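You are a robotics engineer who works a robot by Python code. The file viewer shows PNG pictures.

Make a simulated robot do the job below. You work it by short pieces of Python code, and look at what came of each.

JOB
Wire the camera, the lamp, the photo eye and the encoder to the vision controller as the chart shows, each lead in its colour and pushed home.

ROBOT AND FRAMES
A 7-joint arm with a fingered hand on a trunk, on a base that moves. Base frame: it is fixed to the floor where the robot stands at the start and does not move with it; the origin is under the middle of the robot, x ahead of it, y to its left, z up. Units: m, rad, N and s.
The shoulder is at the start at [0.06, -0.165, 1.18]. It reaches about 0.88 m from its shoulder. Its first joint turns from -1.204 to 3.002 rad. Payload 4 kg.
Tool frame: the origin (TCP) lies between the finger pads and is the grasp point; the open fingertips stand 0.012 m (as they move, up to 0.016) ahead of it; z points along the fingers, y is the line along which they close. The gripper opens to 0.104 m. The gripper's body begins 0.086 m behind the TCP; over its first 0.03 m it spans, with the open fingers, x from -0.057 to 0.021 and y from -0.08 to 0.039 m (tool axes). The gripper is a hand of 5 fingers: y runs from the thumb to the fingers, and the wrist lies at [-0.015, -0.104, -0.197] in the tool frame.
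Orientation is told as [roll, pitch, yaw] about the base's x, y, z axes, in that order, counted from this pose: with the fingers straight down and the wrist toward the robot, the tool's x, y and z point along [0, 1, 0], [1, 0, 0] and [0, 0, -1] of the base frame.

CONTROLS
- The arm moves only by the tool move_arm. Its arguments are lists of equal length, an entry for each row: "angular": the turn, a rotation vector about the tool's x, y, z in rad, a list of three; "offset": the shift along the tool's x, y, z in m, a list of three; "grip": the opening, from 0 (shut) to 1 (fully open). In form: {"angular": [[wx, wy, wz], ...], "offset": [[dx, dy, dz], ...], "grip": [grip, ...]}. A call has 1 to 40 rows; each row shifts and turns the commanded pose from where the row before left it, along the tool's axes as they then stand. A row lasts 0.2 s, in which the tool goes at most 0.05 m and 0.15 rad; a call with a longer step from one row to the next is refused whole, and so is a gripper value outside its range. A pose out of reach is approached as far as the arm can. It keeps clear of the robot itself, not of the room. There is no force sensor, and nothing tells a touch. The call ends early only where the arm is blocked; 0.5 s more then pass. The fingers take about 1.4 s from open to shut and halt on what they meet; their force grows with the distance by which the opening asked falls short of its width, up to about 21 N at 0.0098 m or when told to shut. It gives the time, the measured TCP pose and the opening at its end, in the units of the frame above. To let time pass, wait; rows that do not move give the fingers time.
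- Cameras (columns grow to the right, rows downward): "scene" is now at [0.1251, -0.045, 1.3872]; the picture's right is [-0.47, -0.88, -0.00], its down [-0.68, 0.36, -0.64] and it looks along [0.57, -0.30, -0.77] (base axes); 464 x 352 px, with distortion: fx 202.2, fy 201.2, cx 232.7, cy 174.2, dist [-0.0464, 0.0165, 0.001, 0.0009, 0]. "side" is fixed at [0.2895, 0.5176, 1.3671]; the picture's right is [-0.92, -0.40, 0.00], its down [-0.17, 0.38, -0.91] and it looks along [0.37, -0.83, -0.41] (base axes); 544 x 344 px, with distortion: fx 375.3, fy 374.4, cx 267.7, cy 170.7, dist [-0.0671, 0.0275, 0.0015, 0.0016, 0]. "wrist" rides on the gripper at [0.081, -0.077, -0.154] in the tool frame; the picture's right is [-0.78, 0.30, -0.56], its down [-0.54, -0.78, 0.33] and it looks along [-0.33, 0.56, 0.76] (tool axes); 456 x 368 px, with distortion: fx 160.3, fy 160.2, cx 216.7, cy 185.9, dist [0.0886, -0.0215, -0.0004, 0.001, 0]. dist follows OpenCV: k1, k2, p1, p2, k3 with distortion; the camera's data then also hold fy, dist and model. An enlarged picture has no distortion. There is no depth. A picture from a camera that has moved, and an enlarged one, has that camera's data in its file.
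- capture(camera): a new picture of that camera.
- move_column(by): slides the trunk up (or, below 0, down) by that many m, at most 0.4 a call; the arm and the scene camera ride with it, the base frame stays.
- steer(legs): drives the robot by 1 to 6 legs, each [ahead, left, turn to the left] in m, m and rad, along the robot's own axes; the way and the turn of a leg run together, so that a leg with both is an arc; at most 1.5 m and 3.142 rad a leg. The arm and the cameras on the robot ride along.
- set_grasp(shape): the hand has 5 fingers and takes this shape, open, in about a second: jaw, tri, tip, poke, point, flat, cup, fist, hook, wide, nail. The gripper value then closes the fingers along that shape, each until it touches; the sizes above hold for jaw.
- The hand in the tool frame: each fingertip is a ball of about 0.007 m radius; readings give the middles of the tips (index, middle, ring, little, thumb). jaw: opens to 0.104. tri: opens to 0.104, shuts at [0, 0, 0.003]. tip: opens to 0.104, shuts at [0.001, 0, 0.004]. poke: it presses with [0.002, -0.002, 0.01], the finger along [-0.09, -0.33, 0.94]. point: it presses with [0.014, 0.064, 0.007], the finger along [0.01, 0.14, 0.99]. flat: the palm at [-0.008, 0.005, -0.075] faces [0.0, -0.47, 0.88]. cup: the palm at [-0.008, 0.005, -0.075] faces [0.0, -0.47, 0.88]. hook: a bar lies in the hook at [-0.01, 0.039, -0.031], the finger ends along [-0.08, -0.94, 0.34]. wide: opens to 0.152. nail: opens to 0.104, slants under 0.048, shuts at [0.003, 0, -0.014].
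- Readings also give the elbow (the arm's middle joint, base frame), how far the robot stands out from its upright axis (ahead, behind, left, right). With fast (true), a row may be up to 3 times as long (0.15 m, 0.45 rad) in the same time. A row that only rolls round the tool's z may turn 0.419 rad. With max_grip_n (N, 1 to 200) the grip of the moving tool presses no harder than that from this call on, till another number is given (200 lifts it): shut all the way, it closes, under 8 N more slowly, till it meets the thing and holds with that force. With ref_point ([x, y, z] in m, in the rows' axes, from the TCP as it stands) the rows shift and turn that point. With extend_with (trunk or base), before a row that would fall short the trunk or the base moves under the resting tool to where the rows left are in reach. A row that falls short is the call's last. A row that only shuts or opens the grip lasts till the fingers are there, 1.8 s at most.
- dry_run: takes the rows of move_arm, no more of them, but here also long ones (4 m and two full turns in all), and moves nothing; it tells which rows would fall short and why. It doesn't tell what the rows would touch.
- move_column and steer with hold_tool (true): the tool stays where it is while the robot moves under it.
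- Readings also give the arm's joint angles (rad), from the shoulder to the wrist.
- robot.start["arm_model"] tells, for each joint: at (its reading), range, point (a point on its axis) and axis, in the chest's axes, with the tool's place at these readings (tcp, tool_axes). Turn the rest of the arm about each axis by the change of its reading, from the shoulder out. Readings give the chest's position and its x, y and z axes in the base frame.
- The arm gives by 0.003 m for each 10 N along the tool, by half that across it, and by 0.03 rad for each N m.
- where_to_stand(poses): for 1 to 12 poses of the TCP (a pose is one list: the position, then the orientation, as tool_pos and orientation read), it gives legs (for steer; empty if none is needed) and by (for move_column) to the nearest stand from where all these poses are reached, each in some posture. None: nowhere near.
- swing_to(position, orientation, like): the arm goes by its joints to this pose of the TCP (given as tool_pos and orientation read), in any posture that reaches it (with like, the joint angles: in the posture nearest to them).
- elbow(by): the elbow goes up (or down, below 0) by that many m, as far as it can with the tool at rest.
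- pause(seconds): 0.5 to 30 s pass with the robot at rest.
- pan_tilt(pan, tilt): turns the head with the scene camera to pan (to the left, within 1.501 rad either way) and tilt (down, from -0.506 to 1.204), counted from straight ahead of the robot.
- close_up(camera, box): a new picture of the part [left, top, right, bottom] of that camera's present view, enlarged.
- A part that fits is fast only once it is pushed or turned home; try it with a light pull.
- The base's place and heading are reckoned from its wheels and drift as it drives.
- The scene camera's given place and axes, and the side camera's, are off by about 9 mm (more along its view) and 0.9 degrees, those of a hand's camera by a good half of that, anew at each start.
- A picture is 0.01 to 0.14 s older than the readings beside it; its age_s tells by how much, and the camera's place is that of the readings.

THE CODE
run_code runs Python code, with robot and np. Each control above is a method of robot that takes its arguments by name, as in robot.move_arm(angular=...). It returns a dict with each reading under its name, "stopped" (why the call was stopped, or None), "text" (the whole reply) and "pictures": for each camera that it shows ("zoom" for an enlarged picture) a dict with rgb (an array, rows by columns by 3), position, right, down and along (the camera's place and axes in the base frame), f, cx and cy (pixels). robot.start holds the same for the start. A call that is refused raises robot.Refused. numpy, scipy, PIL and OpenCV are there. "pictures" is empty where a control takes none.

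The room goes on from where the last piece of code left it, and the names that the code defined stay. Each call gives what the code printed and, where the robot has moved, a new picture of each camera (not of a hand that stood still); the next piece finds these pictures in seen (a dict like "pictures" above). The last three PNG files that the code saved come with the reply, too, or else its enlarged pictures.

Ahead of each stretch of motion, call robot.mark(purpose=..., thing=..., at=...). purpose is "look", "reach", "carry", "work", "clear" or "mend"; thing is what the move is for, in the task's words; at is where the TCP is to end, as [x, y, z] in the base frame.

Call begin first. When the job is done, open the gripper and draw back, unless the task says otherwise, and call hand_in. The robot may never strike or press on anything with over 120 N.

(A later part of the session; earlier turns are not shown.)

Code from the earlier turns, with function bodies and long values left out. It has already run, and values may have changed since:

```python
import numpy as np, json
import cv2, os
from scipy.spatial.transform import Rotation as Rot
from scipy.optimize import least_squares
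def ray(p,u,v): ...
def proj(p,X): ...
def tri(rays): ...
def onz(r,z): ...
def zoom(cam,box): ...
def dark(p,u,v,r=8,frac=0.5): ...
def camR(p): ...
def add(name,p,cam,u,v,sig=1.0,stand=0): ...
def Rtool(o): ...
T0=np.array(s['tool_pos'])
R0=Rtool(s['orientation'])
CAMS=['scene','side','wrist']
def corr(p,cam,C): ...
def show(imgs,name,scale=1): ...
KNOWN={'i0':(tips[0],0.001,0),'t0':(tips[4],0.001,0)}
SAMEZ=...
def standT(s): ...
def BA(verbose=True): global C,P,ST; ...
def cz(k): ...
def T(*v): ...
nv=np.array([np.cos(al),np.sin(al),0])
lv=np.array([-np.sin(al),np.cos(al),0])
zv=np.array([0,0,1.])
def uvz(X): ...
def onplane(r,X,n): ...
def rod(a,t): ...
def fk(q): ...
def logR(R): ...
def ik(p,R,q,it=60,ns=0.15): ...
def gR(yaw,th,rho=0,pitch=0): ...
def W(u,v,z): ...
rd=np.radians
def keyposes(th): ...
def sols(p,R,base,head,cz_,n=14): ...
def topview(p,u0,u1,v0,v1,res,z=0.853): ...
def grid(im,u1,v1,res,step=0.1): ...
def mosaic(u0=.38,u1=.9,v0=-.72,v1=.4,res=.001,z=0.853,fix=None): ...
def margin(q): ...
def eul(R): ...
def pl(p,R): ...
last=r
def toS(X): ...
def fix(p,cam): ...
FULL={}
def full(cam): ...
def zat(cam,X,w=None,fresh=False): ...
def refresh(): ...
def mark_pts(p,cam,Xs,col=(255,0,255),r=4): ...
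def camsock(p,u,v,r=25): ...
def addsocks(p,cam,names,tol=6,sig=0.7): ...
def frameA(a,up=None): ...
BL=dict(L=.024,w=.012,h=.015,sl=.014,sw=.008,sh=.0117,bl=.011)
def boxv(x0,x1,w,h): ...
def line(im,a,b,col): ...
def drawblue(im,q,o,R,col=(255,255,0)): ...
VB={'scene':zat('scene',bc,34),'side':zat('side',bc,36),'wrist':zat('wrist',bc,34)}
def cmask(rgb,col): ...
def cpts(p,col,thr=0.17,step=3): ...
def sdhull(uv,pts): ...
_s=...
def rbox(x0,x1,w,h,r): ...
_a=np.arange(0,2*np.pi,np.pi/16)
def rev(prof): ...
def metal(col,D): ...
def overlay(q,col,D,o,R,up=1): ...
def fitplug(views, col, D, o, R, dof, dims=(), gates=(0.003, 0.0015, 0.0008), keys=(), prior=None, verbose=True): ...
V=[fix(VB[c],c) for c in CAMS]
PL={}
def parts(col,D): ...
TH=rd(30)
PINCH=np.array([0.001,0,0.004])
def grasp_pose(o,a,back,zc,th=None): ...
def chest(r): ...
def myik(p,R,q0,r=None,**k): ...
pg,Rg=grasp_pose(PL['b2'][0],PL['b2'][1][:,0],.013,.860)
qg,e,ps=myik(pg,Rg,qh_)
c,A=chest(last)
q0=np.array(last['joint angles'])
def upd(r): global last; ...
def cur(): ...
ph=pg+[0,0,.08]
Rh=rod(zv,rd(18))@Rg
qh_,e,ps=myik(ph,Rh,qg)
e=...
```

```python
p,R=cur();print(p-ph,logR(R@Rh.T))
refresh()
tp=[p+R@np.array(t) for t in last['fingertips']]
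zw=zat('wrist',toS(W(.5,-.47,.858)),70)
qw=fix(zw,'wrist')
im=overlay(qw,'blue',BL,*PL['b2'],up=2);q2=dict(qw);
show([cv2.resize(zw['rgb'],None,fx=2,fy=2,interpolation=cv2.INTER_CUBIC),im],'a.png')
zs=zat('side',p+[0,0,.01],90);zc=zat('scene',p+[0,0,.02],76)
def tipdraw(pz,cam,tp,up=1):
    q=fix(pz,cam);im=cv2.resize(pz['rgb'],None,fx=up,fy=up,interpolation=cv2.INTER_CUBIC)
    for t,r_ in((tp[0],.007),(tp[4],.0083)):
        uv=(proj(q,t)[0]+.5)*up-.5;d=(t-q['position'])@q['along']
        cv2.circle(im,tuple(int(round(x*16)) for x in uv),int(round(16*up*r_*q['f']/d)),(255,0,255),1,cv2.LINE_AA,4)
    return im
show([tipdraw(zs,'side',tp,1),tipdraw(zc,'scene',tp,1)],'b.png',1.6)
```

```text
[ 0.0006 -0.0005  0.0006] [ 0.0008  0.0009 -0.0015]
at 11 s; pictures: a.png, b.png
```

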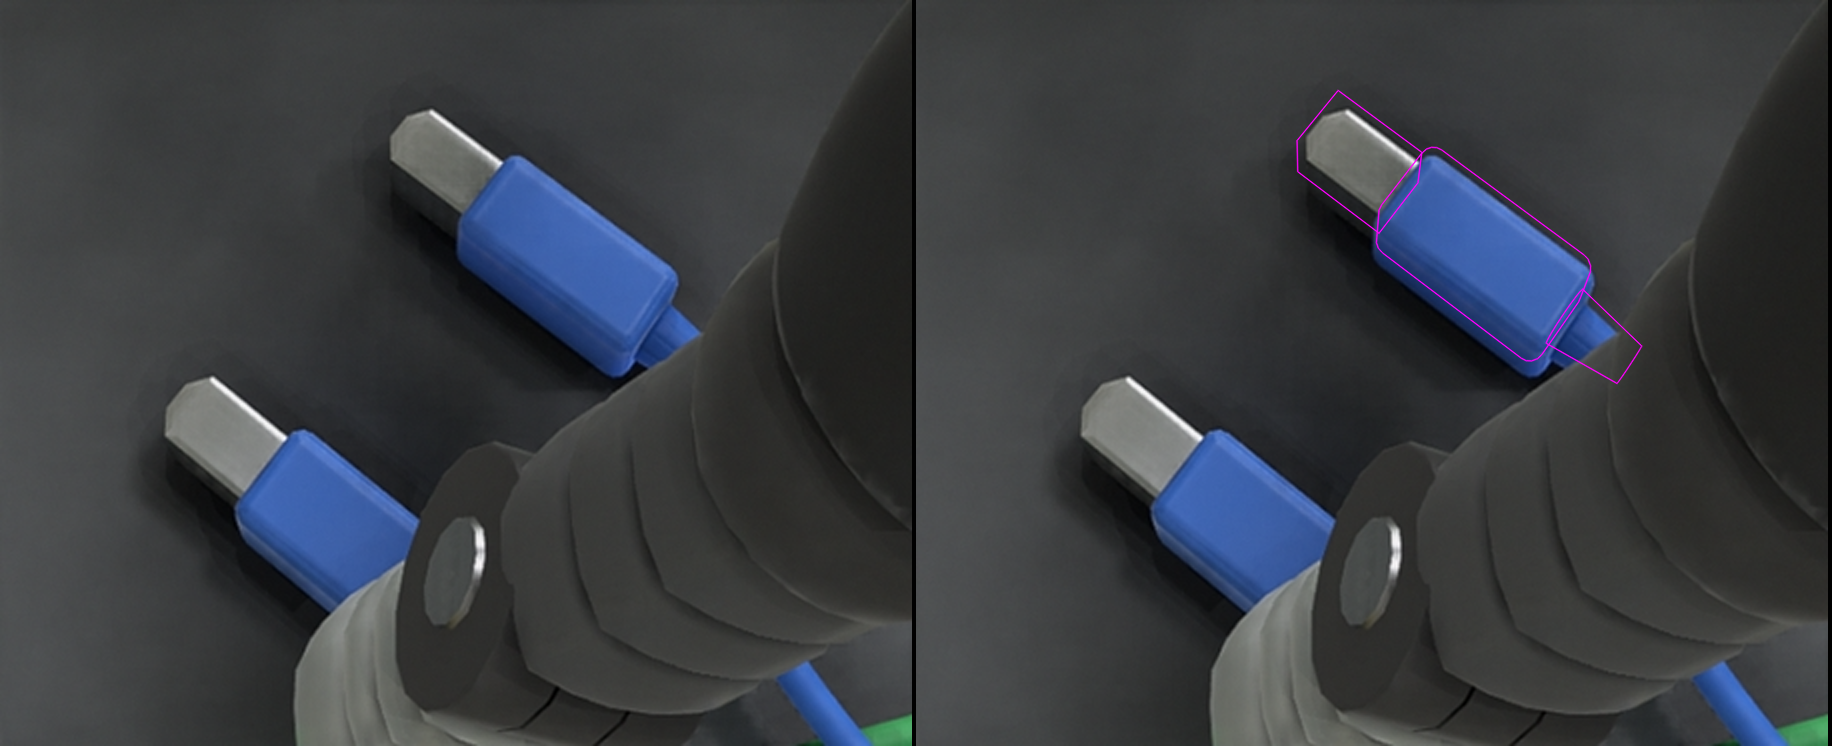

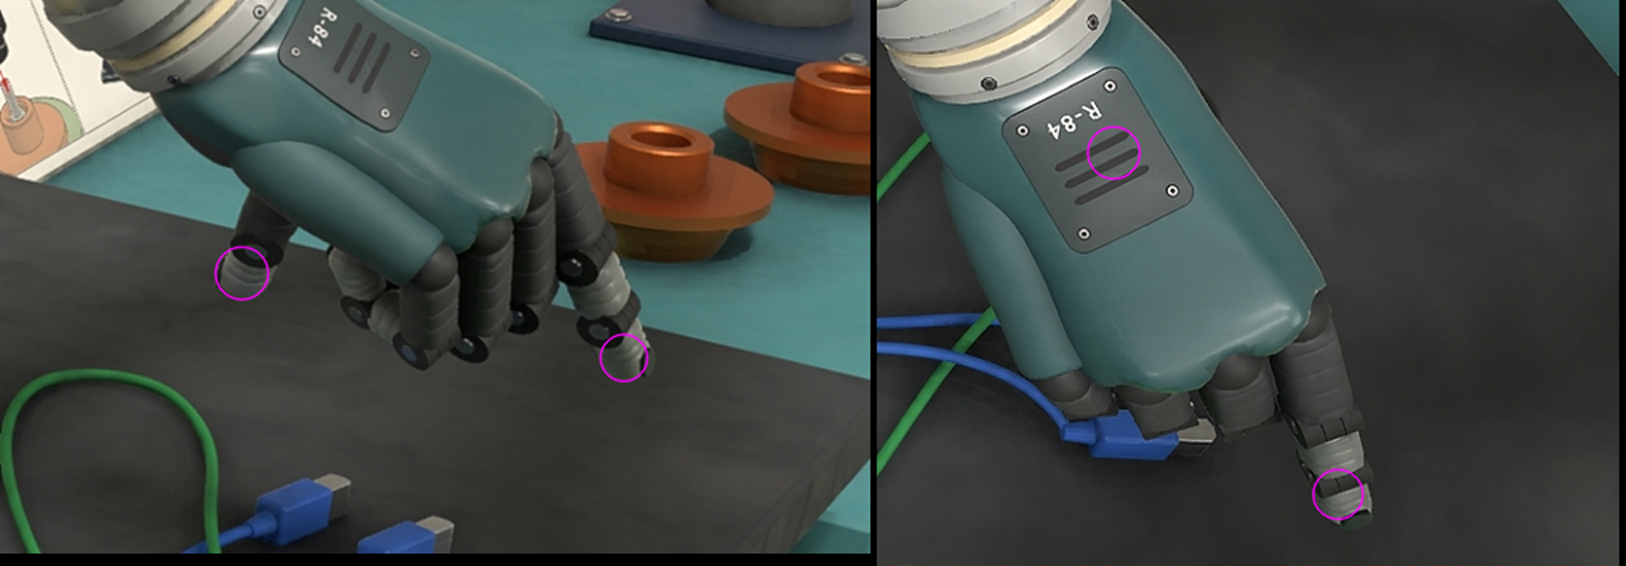

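```python
def fitplug(views,col,D,o,R,dof,dims=(),gates=(.003,.0015,.0008),keys=(),prior=None,shift=None,verbose=True):
    D=dict(D);cp=[cpts(q,col) for q in views];dof=list(dof);n1=len(dof);n2=n1+len(dims)
    x=np.zeros(n2+(2*len(views) if shift is not None else 0))
    pw=np.r_[np.full(n2,.02) if prior is None else np.asarray(prior,float),np.repeat(np.broadcast_to(shift,len(views)),2) if shift is not None else []]
    def get(x):
        d=np.zeros(6);d[dof]=x[:n1];D2=dict(D)
        for k,dv in zip(dims,x[n1:n2]): D2[k]=float(D[k]+dv*1e-3)
        return o+R@d[:3]*1e-3,R@cv2.Rodrigues(d[3:]*.05)[0],D2
    def sh(x,i): return x[n2+2*i:n2+2*i+2]*1e-3 if shift is not None else np.zeros(2)
    def res(x,pts):
        o2,R2,D2=get(x);ps=parts(col,D2);out=[]
        for i,(q,c) in enumerate(zip(views,pts)):
            sc=((o2-q['position'])@q['along'])/q['f']
            out.append(np.min([sdhull(proj(q,o2+V@R2.T)+sh(x,i)/sc,c)[0] for V in ps],0)*sc if len(c) else np.zeros(0))
        return out
    for g in gates:
        pts=[c[np.abs(e)<g] for c,e in zip(cp,res(x,cp))]
        def f(x):
            r=[e*1e3*np.sqrt(60/max(len(e),60)) for e in res(x,pts)];o2,R2,D2=get(x)
            for i,X,u,v,w in keys:
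                q=views[i];sc=((o2-q['position'])@q['along'])/q['f']
                r.append(((proj(q,o2+R2@np.array(X))[0]-[u,v])*sc+sh(x,i))*1e3*w)
            r.append(x*pw)
            return np.concatenate(r)
        def jac(x):
            f0=f(x);return np.stack([(f(x+.02*e)-f0)/.02 for e in np.eye(len(x))],1)
        x=least_squares(f,x,jac,loss='soft_l1',f_scale=.2,max_nfev=25).x
    o2,R2,D2=get(x)
    global SHIFT;SHIFT=[sh(x,i) for i in range(len(views))]
    if verbose: print('fit',[(len(e),round(float(np.sqrt((e**2).mean())*1e3),2) if len(e) else 0) for e in res(x,pts)],'shifts mm',np.round(np.array(SHIFT)*1e3,1).tolist())
    return o2,R2,D2
def shifted(q,o,s):
    q=dict(q);sc=((o-q['position'])@q['along'])/q['f'];q['cx']+=s[0]/sc;q['cy']+=s[1]/sc;return q
BL.update(L=.025,h=.0145,w=.011,bl=.0095,sl=.0125,sw=.0078,sh=.012)
RAW=[(VB[c],c) for c in CAMS]+[(zw,'wrist')]
V=[fix(*a) for a in RAW]
for nm in('b2','b1'):
    o,R=PL[nm]
    o,R,D=fitplug(V,'blue',BL,o-R[:,0]*.0007,R,[0,1,2,5],('L','w','h') if nm=='b2' else (),gates=(.002,.001,.0006),shift=.2)
    if nm=='b2': BL=D
    PL[nm]=(o,R);print(nm,uvz(o),'yaw',np.degrees(np.arctan2(R[1,0],R[0,0])),D)
    Vs=[shifted(q,o,s) for q,s in zip(V,SHIFT)]
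    show([overlay(q,'blue',D,o,R) for q in Vs],nm+'.png')
    for (pz,c),q in zip(RAW,Vs): add(nm+'ctr',pz,c,*proj(q,o-R[:,0]*.012)[0],1.0,1)
p,R=cur()
for a,b in [((415,352),(1075-877,405)),((468,348),(1165-877,420)),((520,320),(1245-877,425))]:
    X,e=tri([ray(fix(zs,'side'),a[0]/1.6,a[1]/1.6),ray(fix(zc,'scene'),b[0]/1.6,b[1]/1.6)]);print('PIP',R.T@(X-p),'above pinch',X[2]-(p+R@PINCH)[2],e)
```

```text
fit [(192, 0.14), (179, 0.15), (182, 0.2), (139, 0.15)] shifts mm [[-0.1, 1.1], [-2.2, 4.0], [1.6, 0.7], [-3.6, 2.9]]
b2 [ 0.4773 -0.4716  0.8649] yaw -119.51489541172114 {'L': 0.025780287917031127, 'w': 0.012058473303174033, 'h': 0.01450822326662267, 'sl': 0.0125, 'sw': 0.0078, 'sh': 0.012, 'bl': 0.0095}
fit [(185, 0.16), (175, 0.14), (167, 0.19), (92, 0.13)] shifts mm [[0.0, 3.4], [-1.0, 5.9], [0.1, 2.0], [-2.3, 1.6]]
b1 [ 0.5169 -0.482   0.8664] yaw -119.62356717547969 {'L': 0.025780287917031127, 'w': 0.012058473303174033, 'h': 0.01450822326662267, 'sl': 0.0125, 'sw': 0.0078, 'sh': 0.012, 'bl': 0.0095}
PIP [-0.0491  0.0159 -0.0421] above pinch 0.014891444284540256 [0.0018233981273029867, 0.0018233981273030238]
PIP [-0.0298  0.0247 -0.0245] above pinch 0.009317011252927387 [0.00231598585662423, 0.002315985856624084]
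PIP [-0.0117  0.0338 -0.0199] above pinch 0.014444986068573473 [0.0022719568931656555, 0.002271956893165546]
at 11 s; pictures: b2.png, b1.png
```

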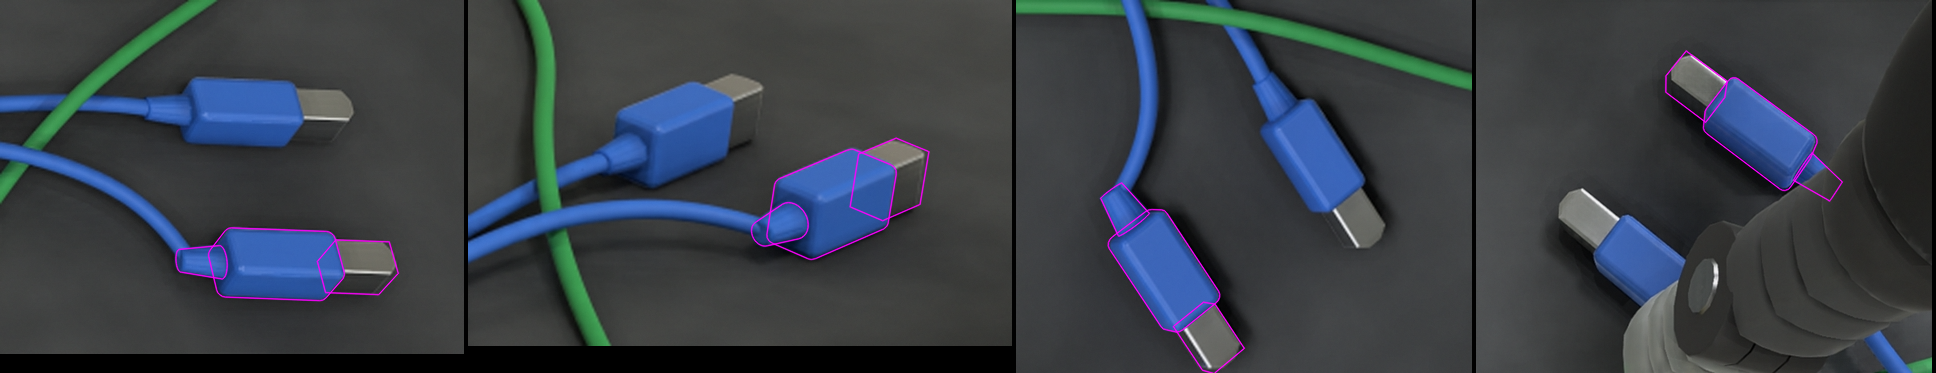

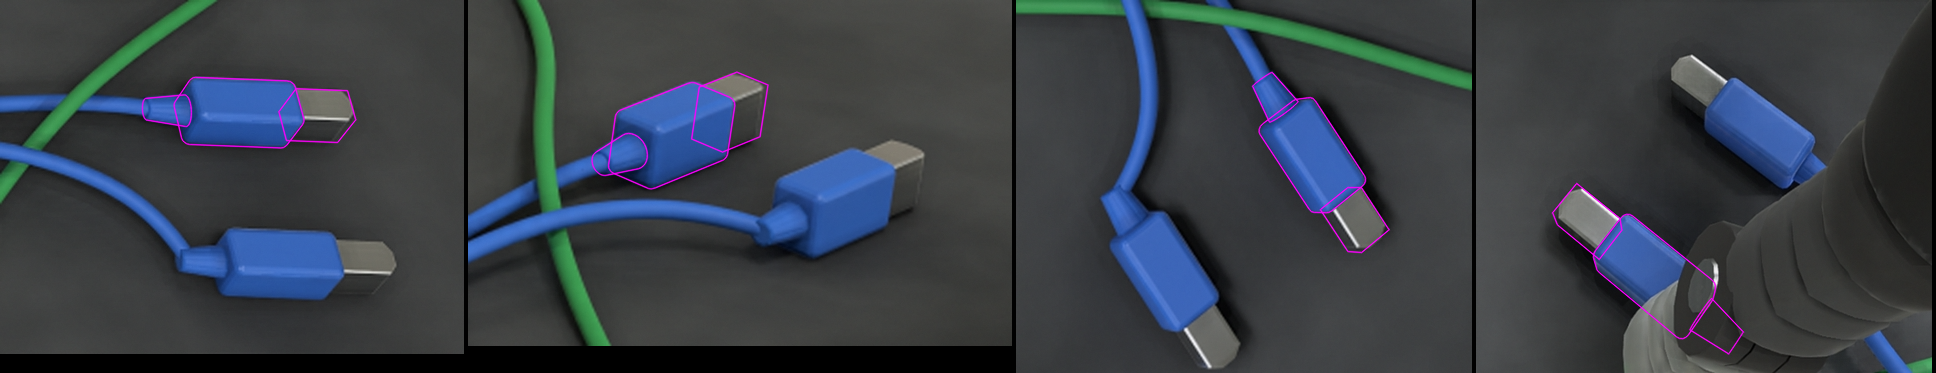

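```python
KNOWN['i1']=(p+R@np.array([.001,.058,.003]),.0012,1);KNOWN['t1']=(p+R@np.array([.0005,-.0595,.002]),.0012,1)
add('i1',zs,'side',630/1.6,357/1.6,2,1);add('t1',zs,'side',246/1.6,271/1.6,2,1);add('i1',zc,'scene',(1347-877)/1.6,501/1.6,3,1)
SAMEZ.append(['b1ctr','b2ctr'])
BA()
for n in ['b1ctr','b2ctr','C2','cam','ctlBR','lampBR','g1tip','y1tip','r1tip']: print(n,uvz(toS(P[n])))
```

```text
rms 0.5013102836386403
scene [ 0.0067  0.0051 -0.0095 -0.0121  0.0006 -0.0155]
side [ 0.0015 -0.001   0.0059  0.0012 -0.0025 -0.0039]
wrist [-0.0021 -0.0005  0.0011 -0.0108  0.0052  0.0043]
stands [[ 0.      0.      0.    ]
 [-0.0005 -0.0021  0.0022]]
b1ctr [ 0.521  -0.4729  0.8579]
b2ctr [ 0.4827 -0.4626  0.8579]
C2 [ 0.8394 -0.1918  0.8991]
cam [0.84   0.2691 0.9874]
ctlBR [ 0.8404 -0.3177  0.8506]
lampBR [0.841  0.0756 0.8507]
g1tip [ 0.4742 -0.2062  0.8554]
y1tip [0.8125 0.186  0.8554]
r1tip [0.4881 0.1519 0.8581]
at 11 s; pictures: none, as the robot has not moved
```

```python
from scipy.interpolate import CubicSpline,PchipInterpolator
from scipy.spatial.transform import Slerp
def path(wps,p0=None,R0=None,dp=.04,dr=.12,ease=True,nmin=1):
    # wps: [(p,R),...] -> list of poses, smooth through the waypoints
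    if p0 is None: p0,R0=cur()
    ps=np.array([p0]+[w[0] for w in wps]);Rs=[R0]+[w[1] for w in wps]
    seg=np.array([max(np.linalg.norm(ps[i+1]-ps[i])/dp,np.linalg.norm(logR(Rs[i].T@Rs[i+1]))/dr,1e-3) for i in range(len(wps))])
    s=np.r_[0,np.cumsum(seg)];fp=PchipInterpolator(s,ps) if len(wps)>1 else (lambda t:ps[0]+np.outer(t/s[-1],ps[1]-ps[0]))
    sl=Slerp(s,Rot.from_matrix(Rs))
    n=max(int(np.ceil(s[-1]+(1 if ease and s[-1]>1.5 else 0))),nmin)
    while True:
        w=np.ones(n)
        if ease and n>=3: w[0]=.55;w[-1]=.45
        t=np.clip(np.cumsum(w)/w.sum()*s[-1],0,s[-1]);out=list(zip(fp(t),sl(t).as_matrix()))
        a=[(p0,R0)]+out
        if all(np.linalg.norm(a[i+1][0]-a[i][0])<.049 and np.linalg.norm(logR(a[i][1].T@a[i+1][1]))<.148 for i in range(n)): return out
        n+=1
GRIP=1.0
def rows(poses,grip=None,p0=None,R0=None):
    if p0 is None: p0,R0=cur()
    ang=[];off=[];p,R=p0,R0
    for p2,R2 in poses:
        off.append([float(x) for x in R.T@(p2-p)]);ang.append([float(x) for x in logR(R.T@R2)]);p,R=p2,R2
    g=GRIP if grip is None else grip
    g=[float(x) for x in (np.full(len(poses),g) if np.isscalar(g) else g)]
    return dict(angular=ang,offset=off,grip=g)
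def go(poses,grip=None,dry=False,**k):
    global GRIP
    rw=rows(poses,grip)
    if dry:
        r=robot.dry_run(**rw);print(r['text']);return r
    r=robot.move_arm(**rw,**k);GRIP=rw['grip'][-1];upd(r)
    p,R=cur();print('   err mm',((p-poses[-1][0])*1e3).round(1),'rad',logR(R@poses[-1][1].T).round(4));return r
def simq(poses,q0=None,every=3):
    q=np.array(last['joint angles']) if q0 is None else q0
    for i,(p,R) in enumerate(poses):
        q,e,ps=myik(p,R,q,it=20,ns=.1)
        if i%every==0 or i==len(poses)-1 or e>.002: print(i,'%.3f m%.2f'%(e,margin(q)),q.round(2),'el',uvz(ps[3]).round(2),'wr',uvz(ps[5]).round(2))
    return q
a2=PL['b2'][1][:,0];o2=toS(P['b2ctr'])+a2*.012
pg,Rg=grasp_pose(o2,a2,.0135,.8595)
ps_=path([(pg+[0,0,.024],Rg)],nmin=6)
go(ps_,grip=0.22,dry=True)
go(ps_,grip=0.22);print(last['fingertips'])
```

```text
every row is in reach
fingertips at the last pose, as now bent (base frame): [[0.299, -0.539, 0.884], [0.369, -0.541, 0.922], [0.38, -0.527, 0.921], [0.388, -0.516, 0.921], [0.402, -0.597, 0.884]]
t=12.8 stopped: None tcp(uvz) [ 0.4816 -0.4579  0.8873] gap 0.0298 q [0.792, 1.401, -1.347, 1.89, -1.545, 1.836, 1.201] chest z 1.2535
   err mm [-2.   1.   0.8] rad [-0.0038  0.0022  0.0035]
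[[0.0003, 0.0184, 0.0042], [-0.0083, -0.0043, -0.0473], [-0.0255, -0.0074, -0.0549], [-0.0359, -0.0083, -0.0618], [0.0003, -0.0233, 0.0029]]
at 13 s; pictures: scene, wrist, side
```

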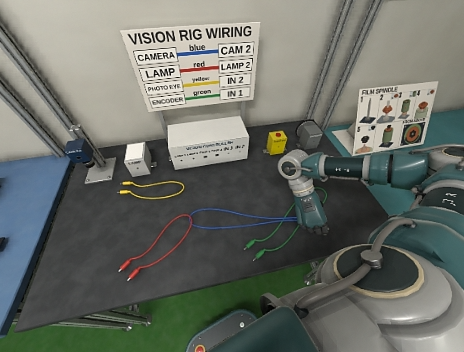

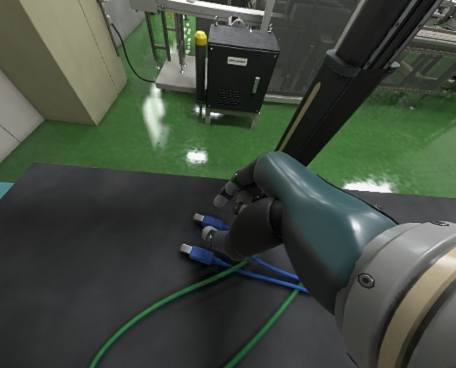

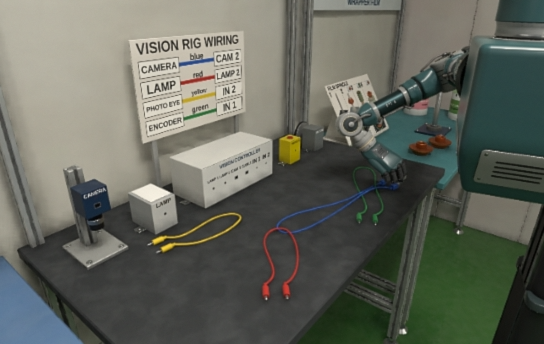

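```python
def settle():
    r=robot.capture(camera='wrist')
    if 'tool_pos' in r: upd(r)
    else: print(r.keys(),r['text'])
    FULL['wrist']=r['pictures']['wrist'];return r
r=settle()
print(open('now.json').read()[:1500])
```

```text
dict_keys(['stopped', 'text', 'taken', 'pictures']) taken
{"scene": "pics/095_scene", "wrist": "pics/095_wrist", "side": "pics/095_side"}
at 13 s; pictures: none, as the robot has not moved
```

```python
w0=robot.start['pictures']['wrist'];MR=R0.T@camR(w0);MP=R0.T@(w0['position']-T0);print(MP,MR.T)
Ra=Rtool([0.523,-0.001,2.941]);pa=np.array([0.3497,-0.5674,0.9436]);print(Ra.T@(zw['position']-pa),logR(MR.T@Ra.T@camR(zw)))
Rb_=Rtool([0.002,-0.001,-0.004]);pb=np.array([0.3957,-0.5285,1.3101]);print(Rb_.T@(VB['wrist']['position']-pb),logR(MR.T@Rb_.T@camR(VB['wrist'])))
def toolof(w):
    R=camR(w)@MR.T;return np.array(w['position'])-R@MP,R
refresh();p,R=toolof(FULL['wrist']);print('now',p,'last',cur()[0],'target',pg+[0,0,.024],logR(R@Rg.T))
r=robot.dry_run(angular=[[0,0,0]],offset=[[0,0,0]],grip=[.22]);print(r.keys(),r['text'])
zw=zat('wrist',toS(P['b2ctr'])+[0,0,.01],70);zs=zat('side',p-[0,0,.005],50)
tp=[p+R@np.array([.0005,.0185,.004]),0,0,0,p+R@np.array([.0005,-.0195,.003])]
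im=overlay(fix(zw,'wrist'),'blue',BL,o2,PL['b2'][1],2)
show([im,tipdraw(zw,'wrist',tp,2)],'a.png');show([tipdraw(zs,'side',tp,2)],'b.png')
```

```text
[ 0.0803 -0.0777 -0.1545] [[-0.7751  0.2962 -0.558 ]
 [-0.536  -0.776   0.3326]
 [-0.3345  0.5569  0.7602]]
[ 0.0806 -0.0757 -0.1535] [-0.0003 -0.0022 -0.0025]
[ 0.0806 -0.0757 -0.1544] [-0.0014 -0.0025  0.0017]
now [ 0.3484 -0.5674  0.8863] last [ 0.3487 -0.5657  0.8873] target [ 0.3507 -0.5667  0.8865] [-0.0052 -0.0001  0.0038]
dict_keys(['stopped', 'text', 'every row is in reach', 'fingertips at the last pose, as now bent (base frame)', 'pictures']) every row is in reach
fingertips at the last pose, as now bent (base frame): [[0.338, -0.563, 0.885], [0.369, -0.54, 0.923], [0.381, -0.526, 0.923], [0.388, -0.515, 0.922], [0.366, -0.577, 0.885]]
at 13 s; pictures: scene, wrist, side, a.png, b.png
```

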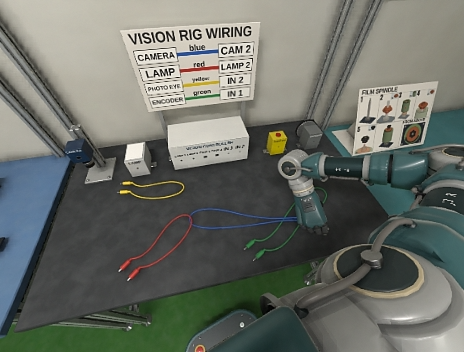

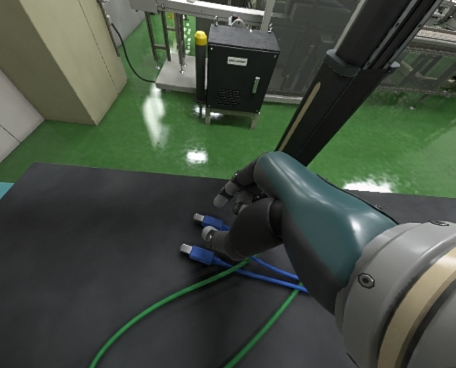

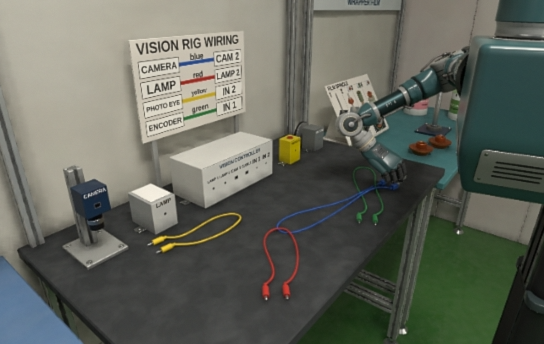

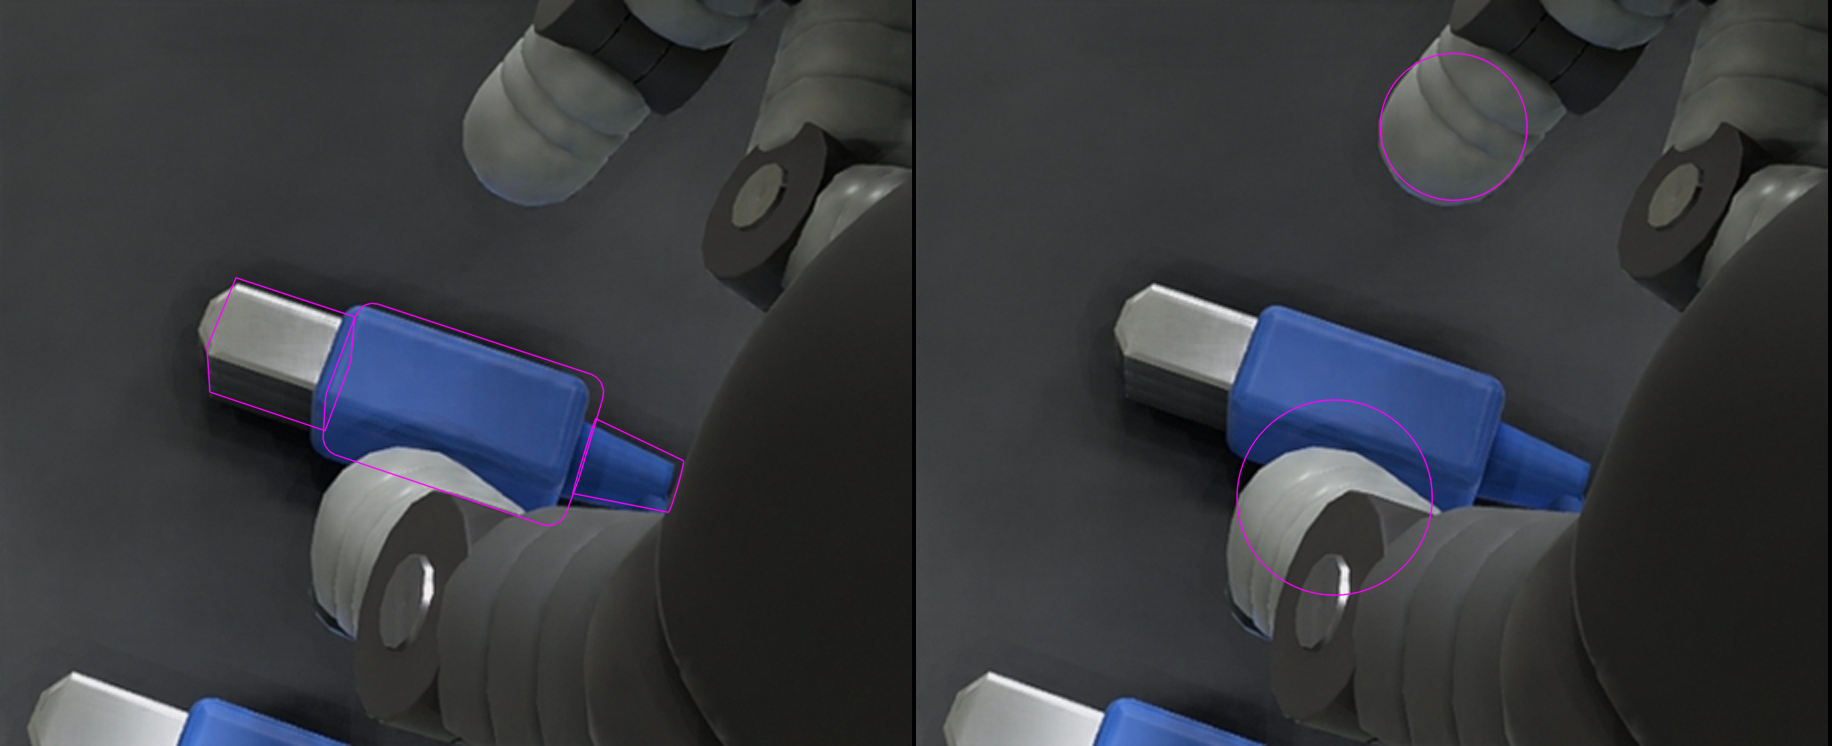

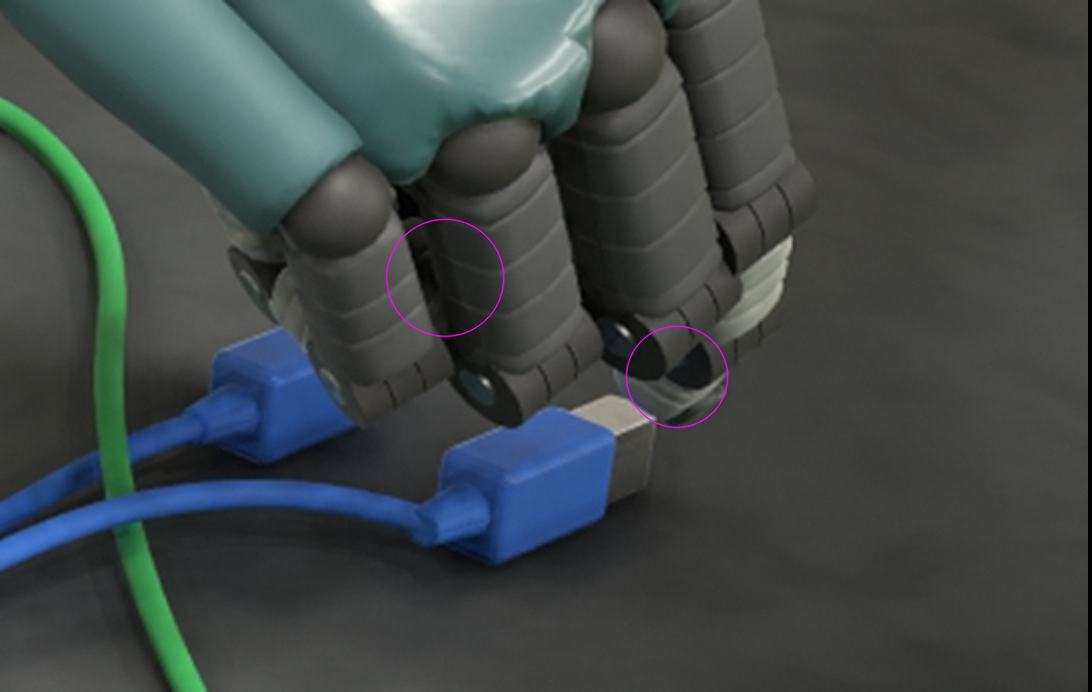

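```python
refresh();zw2=zat('wrist',toS(P['b2ctr'])+[0,0,.01],70)
print(zw2['position']-zw['position'],zw2['age_s'],np.abs(zw2['rgb'].astype(float)-zw['rgb']).mean())
r=robot.dry_run(angular=[[0,0,0]],offset=[[0,0,0]],grip=[.22]);print(r['text'])
r=robot.dry_run(angular=[[0,0,0]],offset=[[0,0,0]],grip=[1.0]);print(r['text'])
show([zw['rgb'],zw2['rgb']],'a.png')
```

```text
[0. 0. 0.] 0.128 4.551920182493768
every row is in reach
fingertips at the last pose, as now bent (base frame): [[0.338, -0.563, 0.885], [0.369, -0.54, 0.923], [0.381, -0.526, 0.923], [0.388, -0.515, 0.922], [0.366, -0.577, 0.885]]
every row is in reach
fingertips at the last pose, as now bent (base frame): [[0.338, -0.563, 0.885], [0.369, -0.54, 0.923], [0.381, -0.526, 0.923], [0.388, -0.515, 0.922], [0.366, -0.577, 0.885]]
at 13 s; pictures: scene, wrist, side, a.png
```

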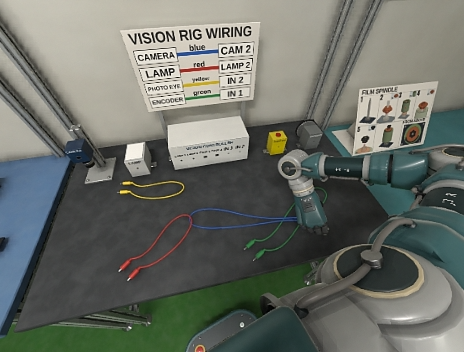

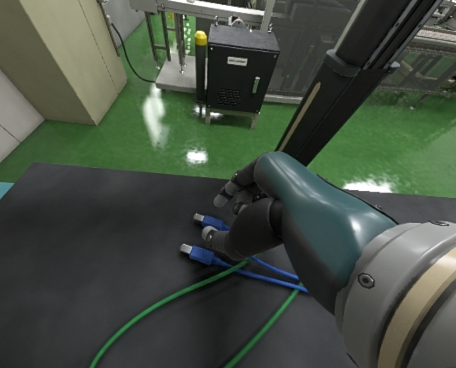

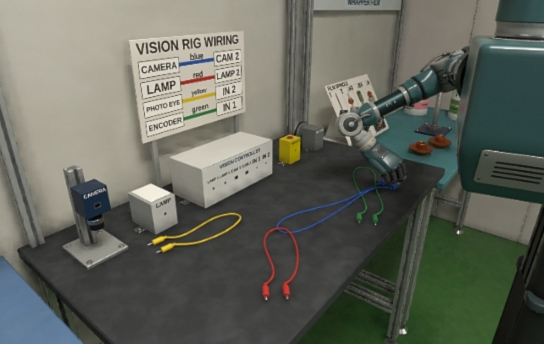

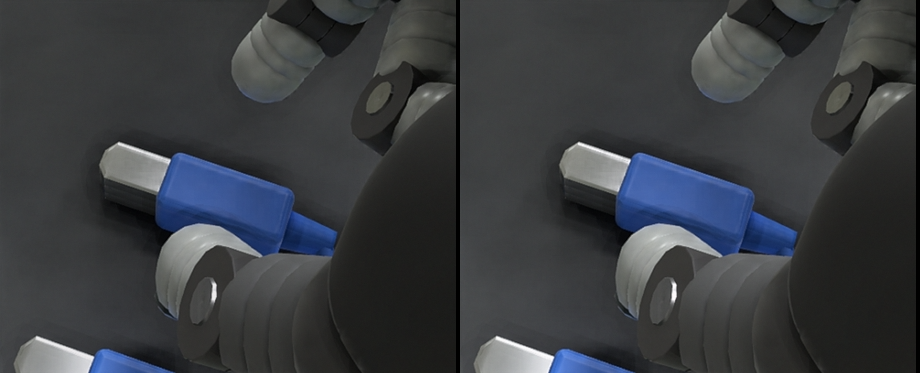

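```python
MP=np.array([0.0807,-0.0767,-0.1540]);MR=MR@cv2.Rodrigues(np.array([-0.0006,-0.0015,-0.0003]))[0]
def avgR(Rs): return Rot.from_matrix(Rs).mean().as_matrix()
BEL=None
def cur(): return BEL
def upd(r):
    global last,BEL;last=r;FULL.clear()
    pw,Rw=toolof(full('wrist'));pr,Rr=np.array(r['tool_pos']),Rtool(r['orientation'])
    BEL=((pw+pr)/2,avgR([Rw,Rr]))
    print('t=%.1f'%r['time'],'stopped:',r['stopped'],'tcp(uvz)',uvz(BEL[0]),'gap',r['finger_gap'],'q',r['joint angles'],'chest z',r['chest position'][2])
def usewrist():
    global BEL;BEL=toolof(FULL['wrist'] if 'wrist' in FULL else full('wrist'));return BEL
def hold(poses,n=2): return list(poses)+[poses[-1]]*n
ZT=0.8505
p,R=usewrist()
o,Rp,_=fitplug([fix(zw2,'wrist')],'blue',BL,np.r_[o2[:2],ZT+.00725],PL['b2'][1],[0,1,5],gates=(.002,.001,.0006))
print(uvz(o),uvz(o2),np.degrees(np.arctan2(Rp[1,0],Rp[0,0])))
PINCH=np.array([0.0005,-0.001,0.004])
pg,Rg=grasp_pose(o,Rp[:,0],.0135,ZT+.0092)
print('move',pg-p)
go(hold(path([(pg+[0,0,.012],Rg),(pg,Rg)],dp=.008)),grip=.22);print(last['fingertips'])
p,R=usewrist();zw=zat('wrist',p+R@PINCH,70);zs=zat('side',p,50)
show([overlay(fix(zw,'wrist'),'blue',BL,o,Rp,1),zs['rgb']],'a.png',1.7)
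```

```text
fit [(183, 0.21)] shifts mm [[0.0, 0.0]]
[ 0.4799 -0.4754  0.8578] [ 0.4796 -0.4743  0.8579] -119.43437535667562
move [ 0.0001 -0.0006 -0.0237]
t=14.2 stopped: None tcp(uvz) [ 0.4832 -0.459   0.864 ] gap 0.024 q [0.761, 1.37, -1.363, 1.838, -1.567, 1.787, 1.178] chest z 1.2535
   err mm [0.4 0.6 1.1] rad [ 0.004  -0.0023 -0.0056]
[[-0.0006, 0.0187, 0.0048], [-0.0083, -0.0043, -0.0473], [-0.0255, -0.0074, -0.0549], [-0.0372, -0.0085, -0.0625], [-0.0002, -0.0185, 0.0028]]
at 14 s; pictures: scene, wrist, side, a.png
```

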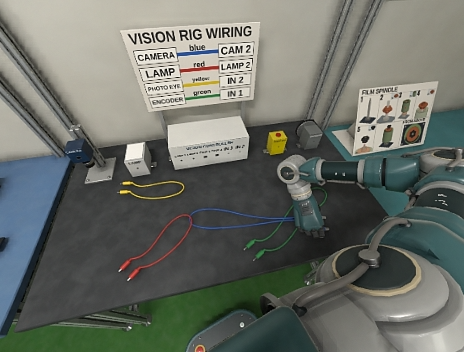

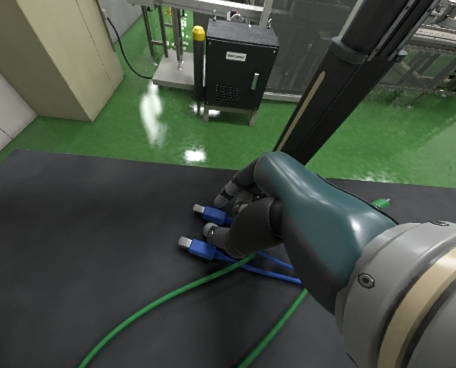

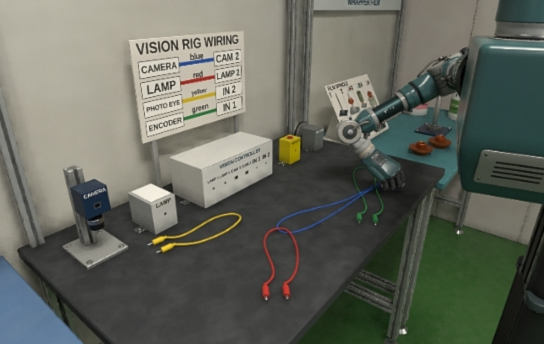

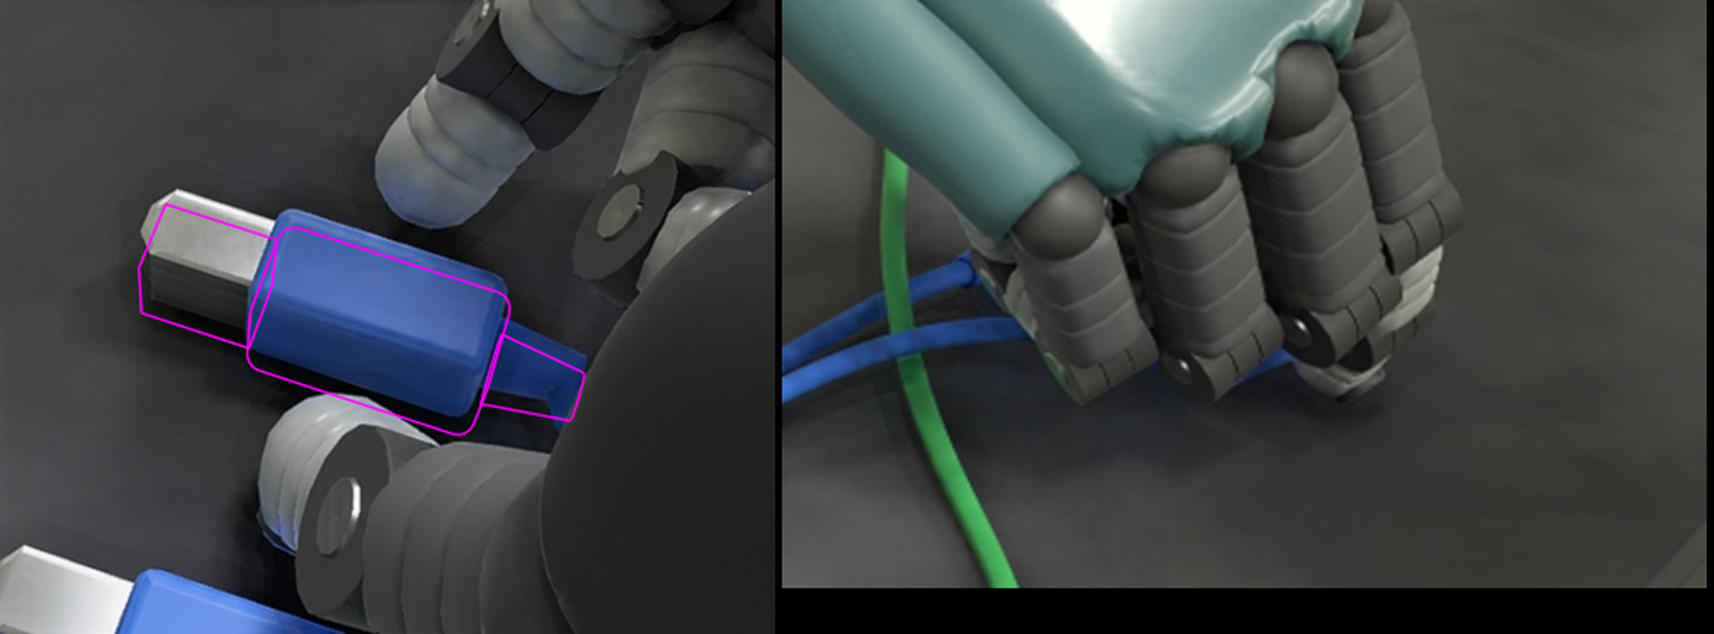

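```python
def grip(g,**k):
    global GRIP
    r=robot.move_arm(angular=[[0,0,0]],offset=[[0,0,0]],grip=[float(g)],**k);GRIP=g;upd(r);print('   tips',r['fingertips'][0],r['fingertips'][4]);return r
grip(0.0)
z1=zat('wrist',cur()[0]+cur()[1]@PINCH,70)
robot.mark(purpose='carry',thing='blue lead plug to the camera',at=[float(x) for x in toS(P['cam'])-nv*.013])
p,R=cur()
go(hold(path([(p+[0,0,.012],R),(p+[0,0,.035]+nv*.006+lv*.008,R)],dp=.012)));print(last['fingertips'])
p,R=usewrist();zw=zat('wrist',p+R@PINCH,70);zs=zat('side',p,50)
show([z1['rgb'],zw['rgb'],zs['rgb']],'a.png',1.3)
```

```text
t=15.7 stopped: None tcp(uvz) [ 0.4833 -0.4592  0.8641] gap 0.0094 q [0.761, 1.37, -1.363, 1.838, -1.566, 1.787, 1.178] chest z 1.2535
   tips [0.0009, 0.011, 0.0028] [-0.0011, -0.0099, 0.0026]
t=17.3 stopped: None tcp(uvz) [ 0.4896 -0.4515  0.8985] gap 0.0094 q [0.806, 1.396, -1.318, 1.897, -1.517, 1.868, 1.216] chest z 1.2535
   err mm [ 0.3 -0.4 -0.7] rad [-0.0004 -0.0002 -0.0001]
[[0.0027, 0.0103, 0.0042], [-0.0079, -0.0016, -0.0582], [-0.0253, -0.005, -0.0655], [-0.0366, -0.0061, -0.07], [-0.0011, -0.0099, 0.0026]]
at 17 s; pictures: scene, wrist, side, a.png
```

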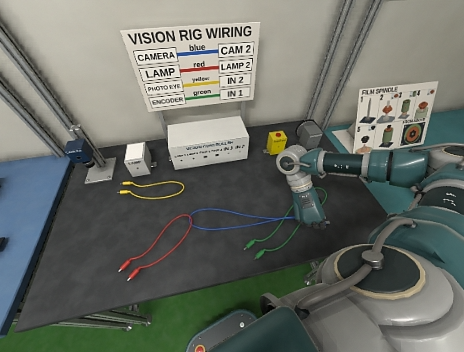

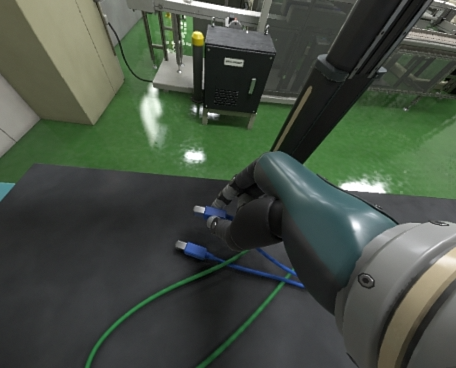

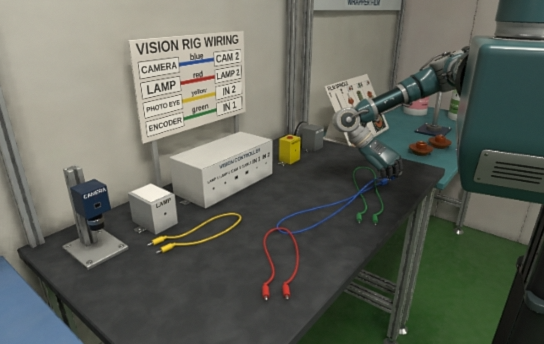

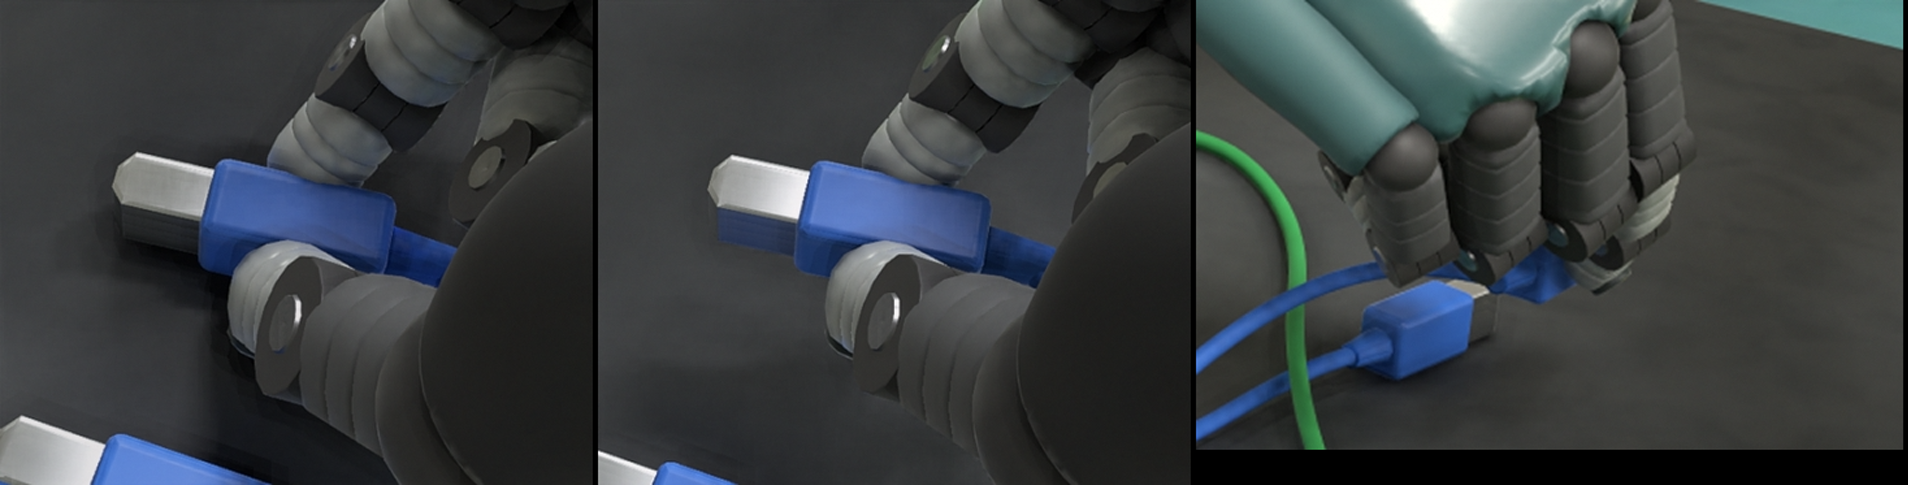

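```python
p,R=usewrist()
oi=Rg.T@(o-pg);Ri=Rg.T@Rp
qw=fix(zw,'wrist')
o_,R_,_=fitplug([qw],'blue',BL,p+R@oi,R@Ri,range(6),gates=(.003,.0015,.0008,.0005),prior=[.05,.05,.3,.1,.1,.02])
HO,HR=R.T@(o_-p),R.T@R_
print('in hand',HO,'nominal',oi,'rot (plug axes)',np.degrees(logR(Ri.T@HR)))
show([overlay(qw,'blue',BL,o_,R_,2)],'a.png')
def sockR(rho): return np.stack([nv,lv,zv],1)@rod(np.array([1.,0,0]),rho)
def toolfor(X,Rs,gap,D):
    # tool pose that puts the plug's tip gap in front of the socket mouth X
    Rt=Rs@HR.T;return X-Rs[:,0]*(gap+D['sl'])-Rt@HO,Rt
HAND=[((-.015,-.104,-.197),.055),((-.015,-.05,-.13),.045),((.081,-.077,-.154),.025),((.012,.03,-.065),.012),((-.046,.02,-.06),.012),((-.048,.016,-.035),.009),((-.03,.025,-.025),.009),((-.012,.034,-.02),.009),((.005,.034,-.03),.009),((0,-.035,-.05),.02),((0,.011,.004),.008),((0,-.011,.003),.009)]
BOX={'ctl':(.839,.98,-.32,-.02,.969),'lamp':(.84,.91,.075,.145,.93),'pe':(.84,.90,-.475,-.42,.945),'enc':(.84,.95,-.645,-.57,.95),'cam':(.84,.95,.24,.30,1.02),'post':(.89,.95,.24,.30,1.08),'chart':(.96,1.1,-.45,.1,1.6)}
def clear(poses,extra=()):
    best={}
    for i,(p,R) in enumerate(poses):
        for j,(c,r_) in enumerate(HAND):
            X=uvz(p+R@np.array(c))
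            ds={'table':X[2]-ZT-r_}
            for k,(u0,u1,v0,v1,zt) in BOX.items(): ds[k]=np.linalg.norm([max(u0-X[0],0,X[0]-u1),max(v0-X[1],0,X[1]-v1),max(X[2]-zt,0)])-r_
            for k in extra:
                S=uvz(toS(P[k]));ds['plug '+k]=np.linalg.norm([max(S[0]-.042-X[0],0),X[1]-S[1],X[2]-S[2]])-r_-.008
            for k,d in ds.items():
                if k not in best or d<best[k][0]: best[k]=(round(float(d),3),i,j)
    print({k:v for k,v in best.items() if v[0]<.04})
RS=sockR(rd(90));Xc=toS(P['cam'])
pe_,Re_=toolfor(Xc,RS,.03,BL);print(uvz(pe_),Re_)
sl=Slerp([0,1],Rot.from_matrix([R,Re_]));S_=lambda t:sl(t).as_matrix()
print('turn',np.degrees(np.linalg.norm(logR(R.T@Re_))))
ps_=hold(path([(W(.58,-.33,.945),S_(.25)),(W(.69,-.08,.98),S_(.65)),(W(.745,.16,.992),S_(.97)),(pe_,Re_)],dp=.04))
print(len(ps_));simq(ps_);clear(ps_+[toolfor(Xc,RS,-.0125,BL)]);go(ps_,dry=True)
```

```text
fit [(174, 0.2)] shifts mm [[0.0, 0.0]]
in hand [ 0.0115 -0.0002  0.0128] nominal [ 0.0112 -0.001   0.0124] rot (plug axes) [-2.0742 -3.9821  8.5056]
[0.7816 0.2626 0.9894] [[ 0.7469 -0.1362  0.6509]
 [-0.6484  0.0679  0.7583]
 [-0.1475 -0.9884 -0.0376]]
turn 127.1838240577554
24
0 0.000 m0.15 [ 0.87  1.4  -1.34  1.91 -1.52  1.86  1.18] el [ 0.41 -0.56  1.21] wr [ 0.62 -0.36  1.08]
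3 0.000 m0.22 [ 1.1   1.33 -1.39  2.03 -1.54  1.78  1.11] el [ 0.43 -0.55  1.21] wr [ 0.63 -0.3   1.14]
6 0.000 m0.38 [ 1.26  1.22 -1.45  2.08 -1.59  1.62  1.03] el [ 0.47 -0.52  1.21] wr [ 0.62 -0.25  1.18]
9 0.000 m0.44 [ 1.32  1.07 -1.48  2.08 -1.7   1.42  0.94] el [ 0.5  -0.49  1.21] wr [ 0.62 -0.19  1.19]
12 0.000 m0.50 [ 1.3   0.9  -1.48  2.01 -1.86  1.19  0.84] el [ 0.54 -0.45  1.19] wr [ 0.62 -0.14  1.18]
15 0.000 m0.65 [ 1.25  0.69 -1.47  1.86 -2.03  0.95  0.71] el [ 0.56 -0.38  1.17] wr [ 0.63 -0.07  1.15]
18 0.000 m0.77 [ 1.19  0.44 -1.46  1.56 -2.09  0.67  0.46] el [ 0.58 -0.3   1.14] wr [0.66 0.   1.11]
21 0.000 m0.56 [ 1.23  0.16 -1.48  1.15 -1.92  0.57  0.22] el [ 0.58 -0.21  1.14] wr [0.7  0.09 1.1 ]
23 0.000 m0.56 [ 1.24  0.16 -1.5   1.15 -1.91  0.56  0.23] el [ 0.58 -0.21  1.14] wr [0.7  0.09 1.1 ]
{'cam': (0.004, 24, 11)}
every row is in reach
fingertips at the last pose, as now bent (base frame): [[0.823, 0.06, 0.974], [0.777, 0.018, 0.991], [0.76, 0.024, 0.997], [0.748, 0.028, 0.999], [0.822, 0.059, 0.995]]
at 17 s; pictures: scene, wrist, side, a.png
```

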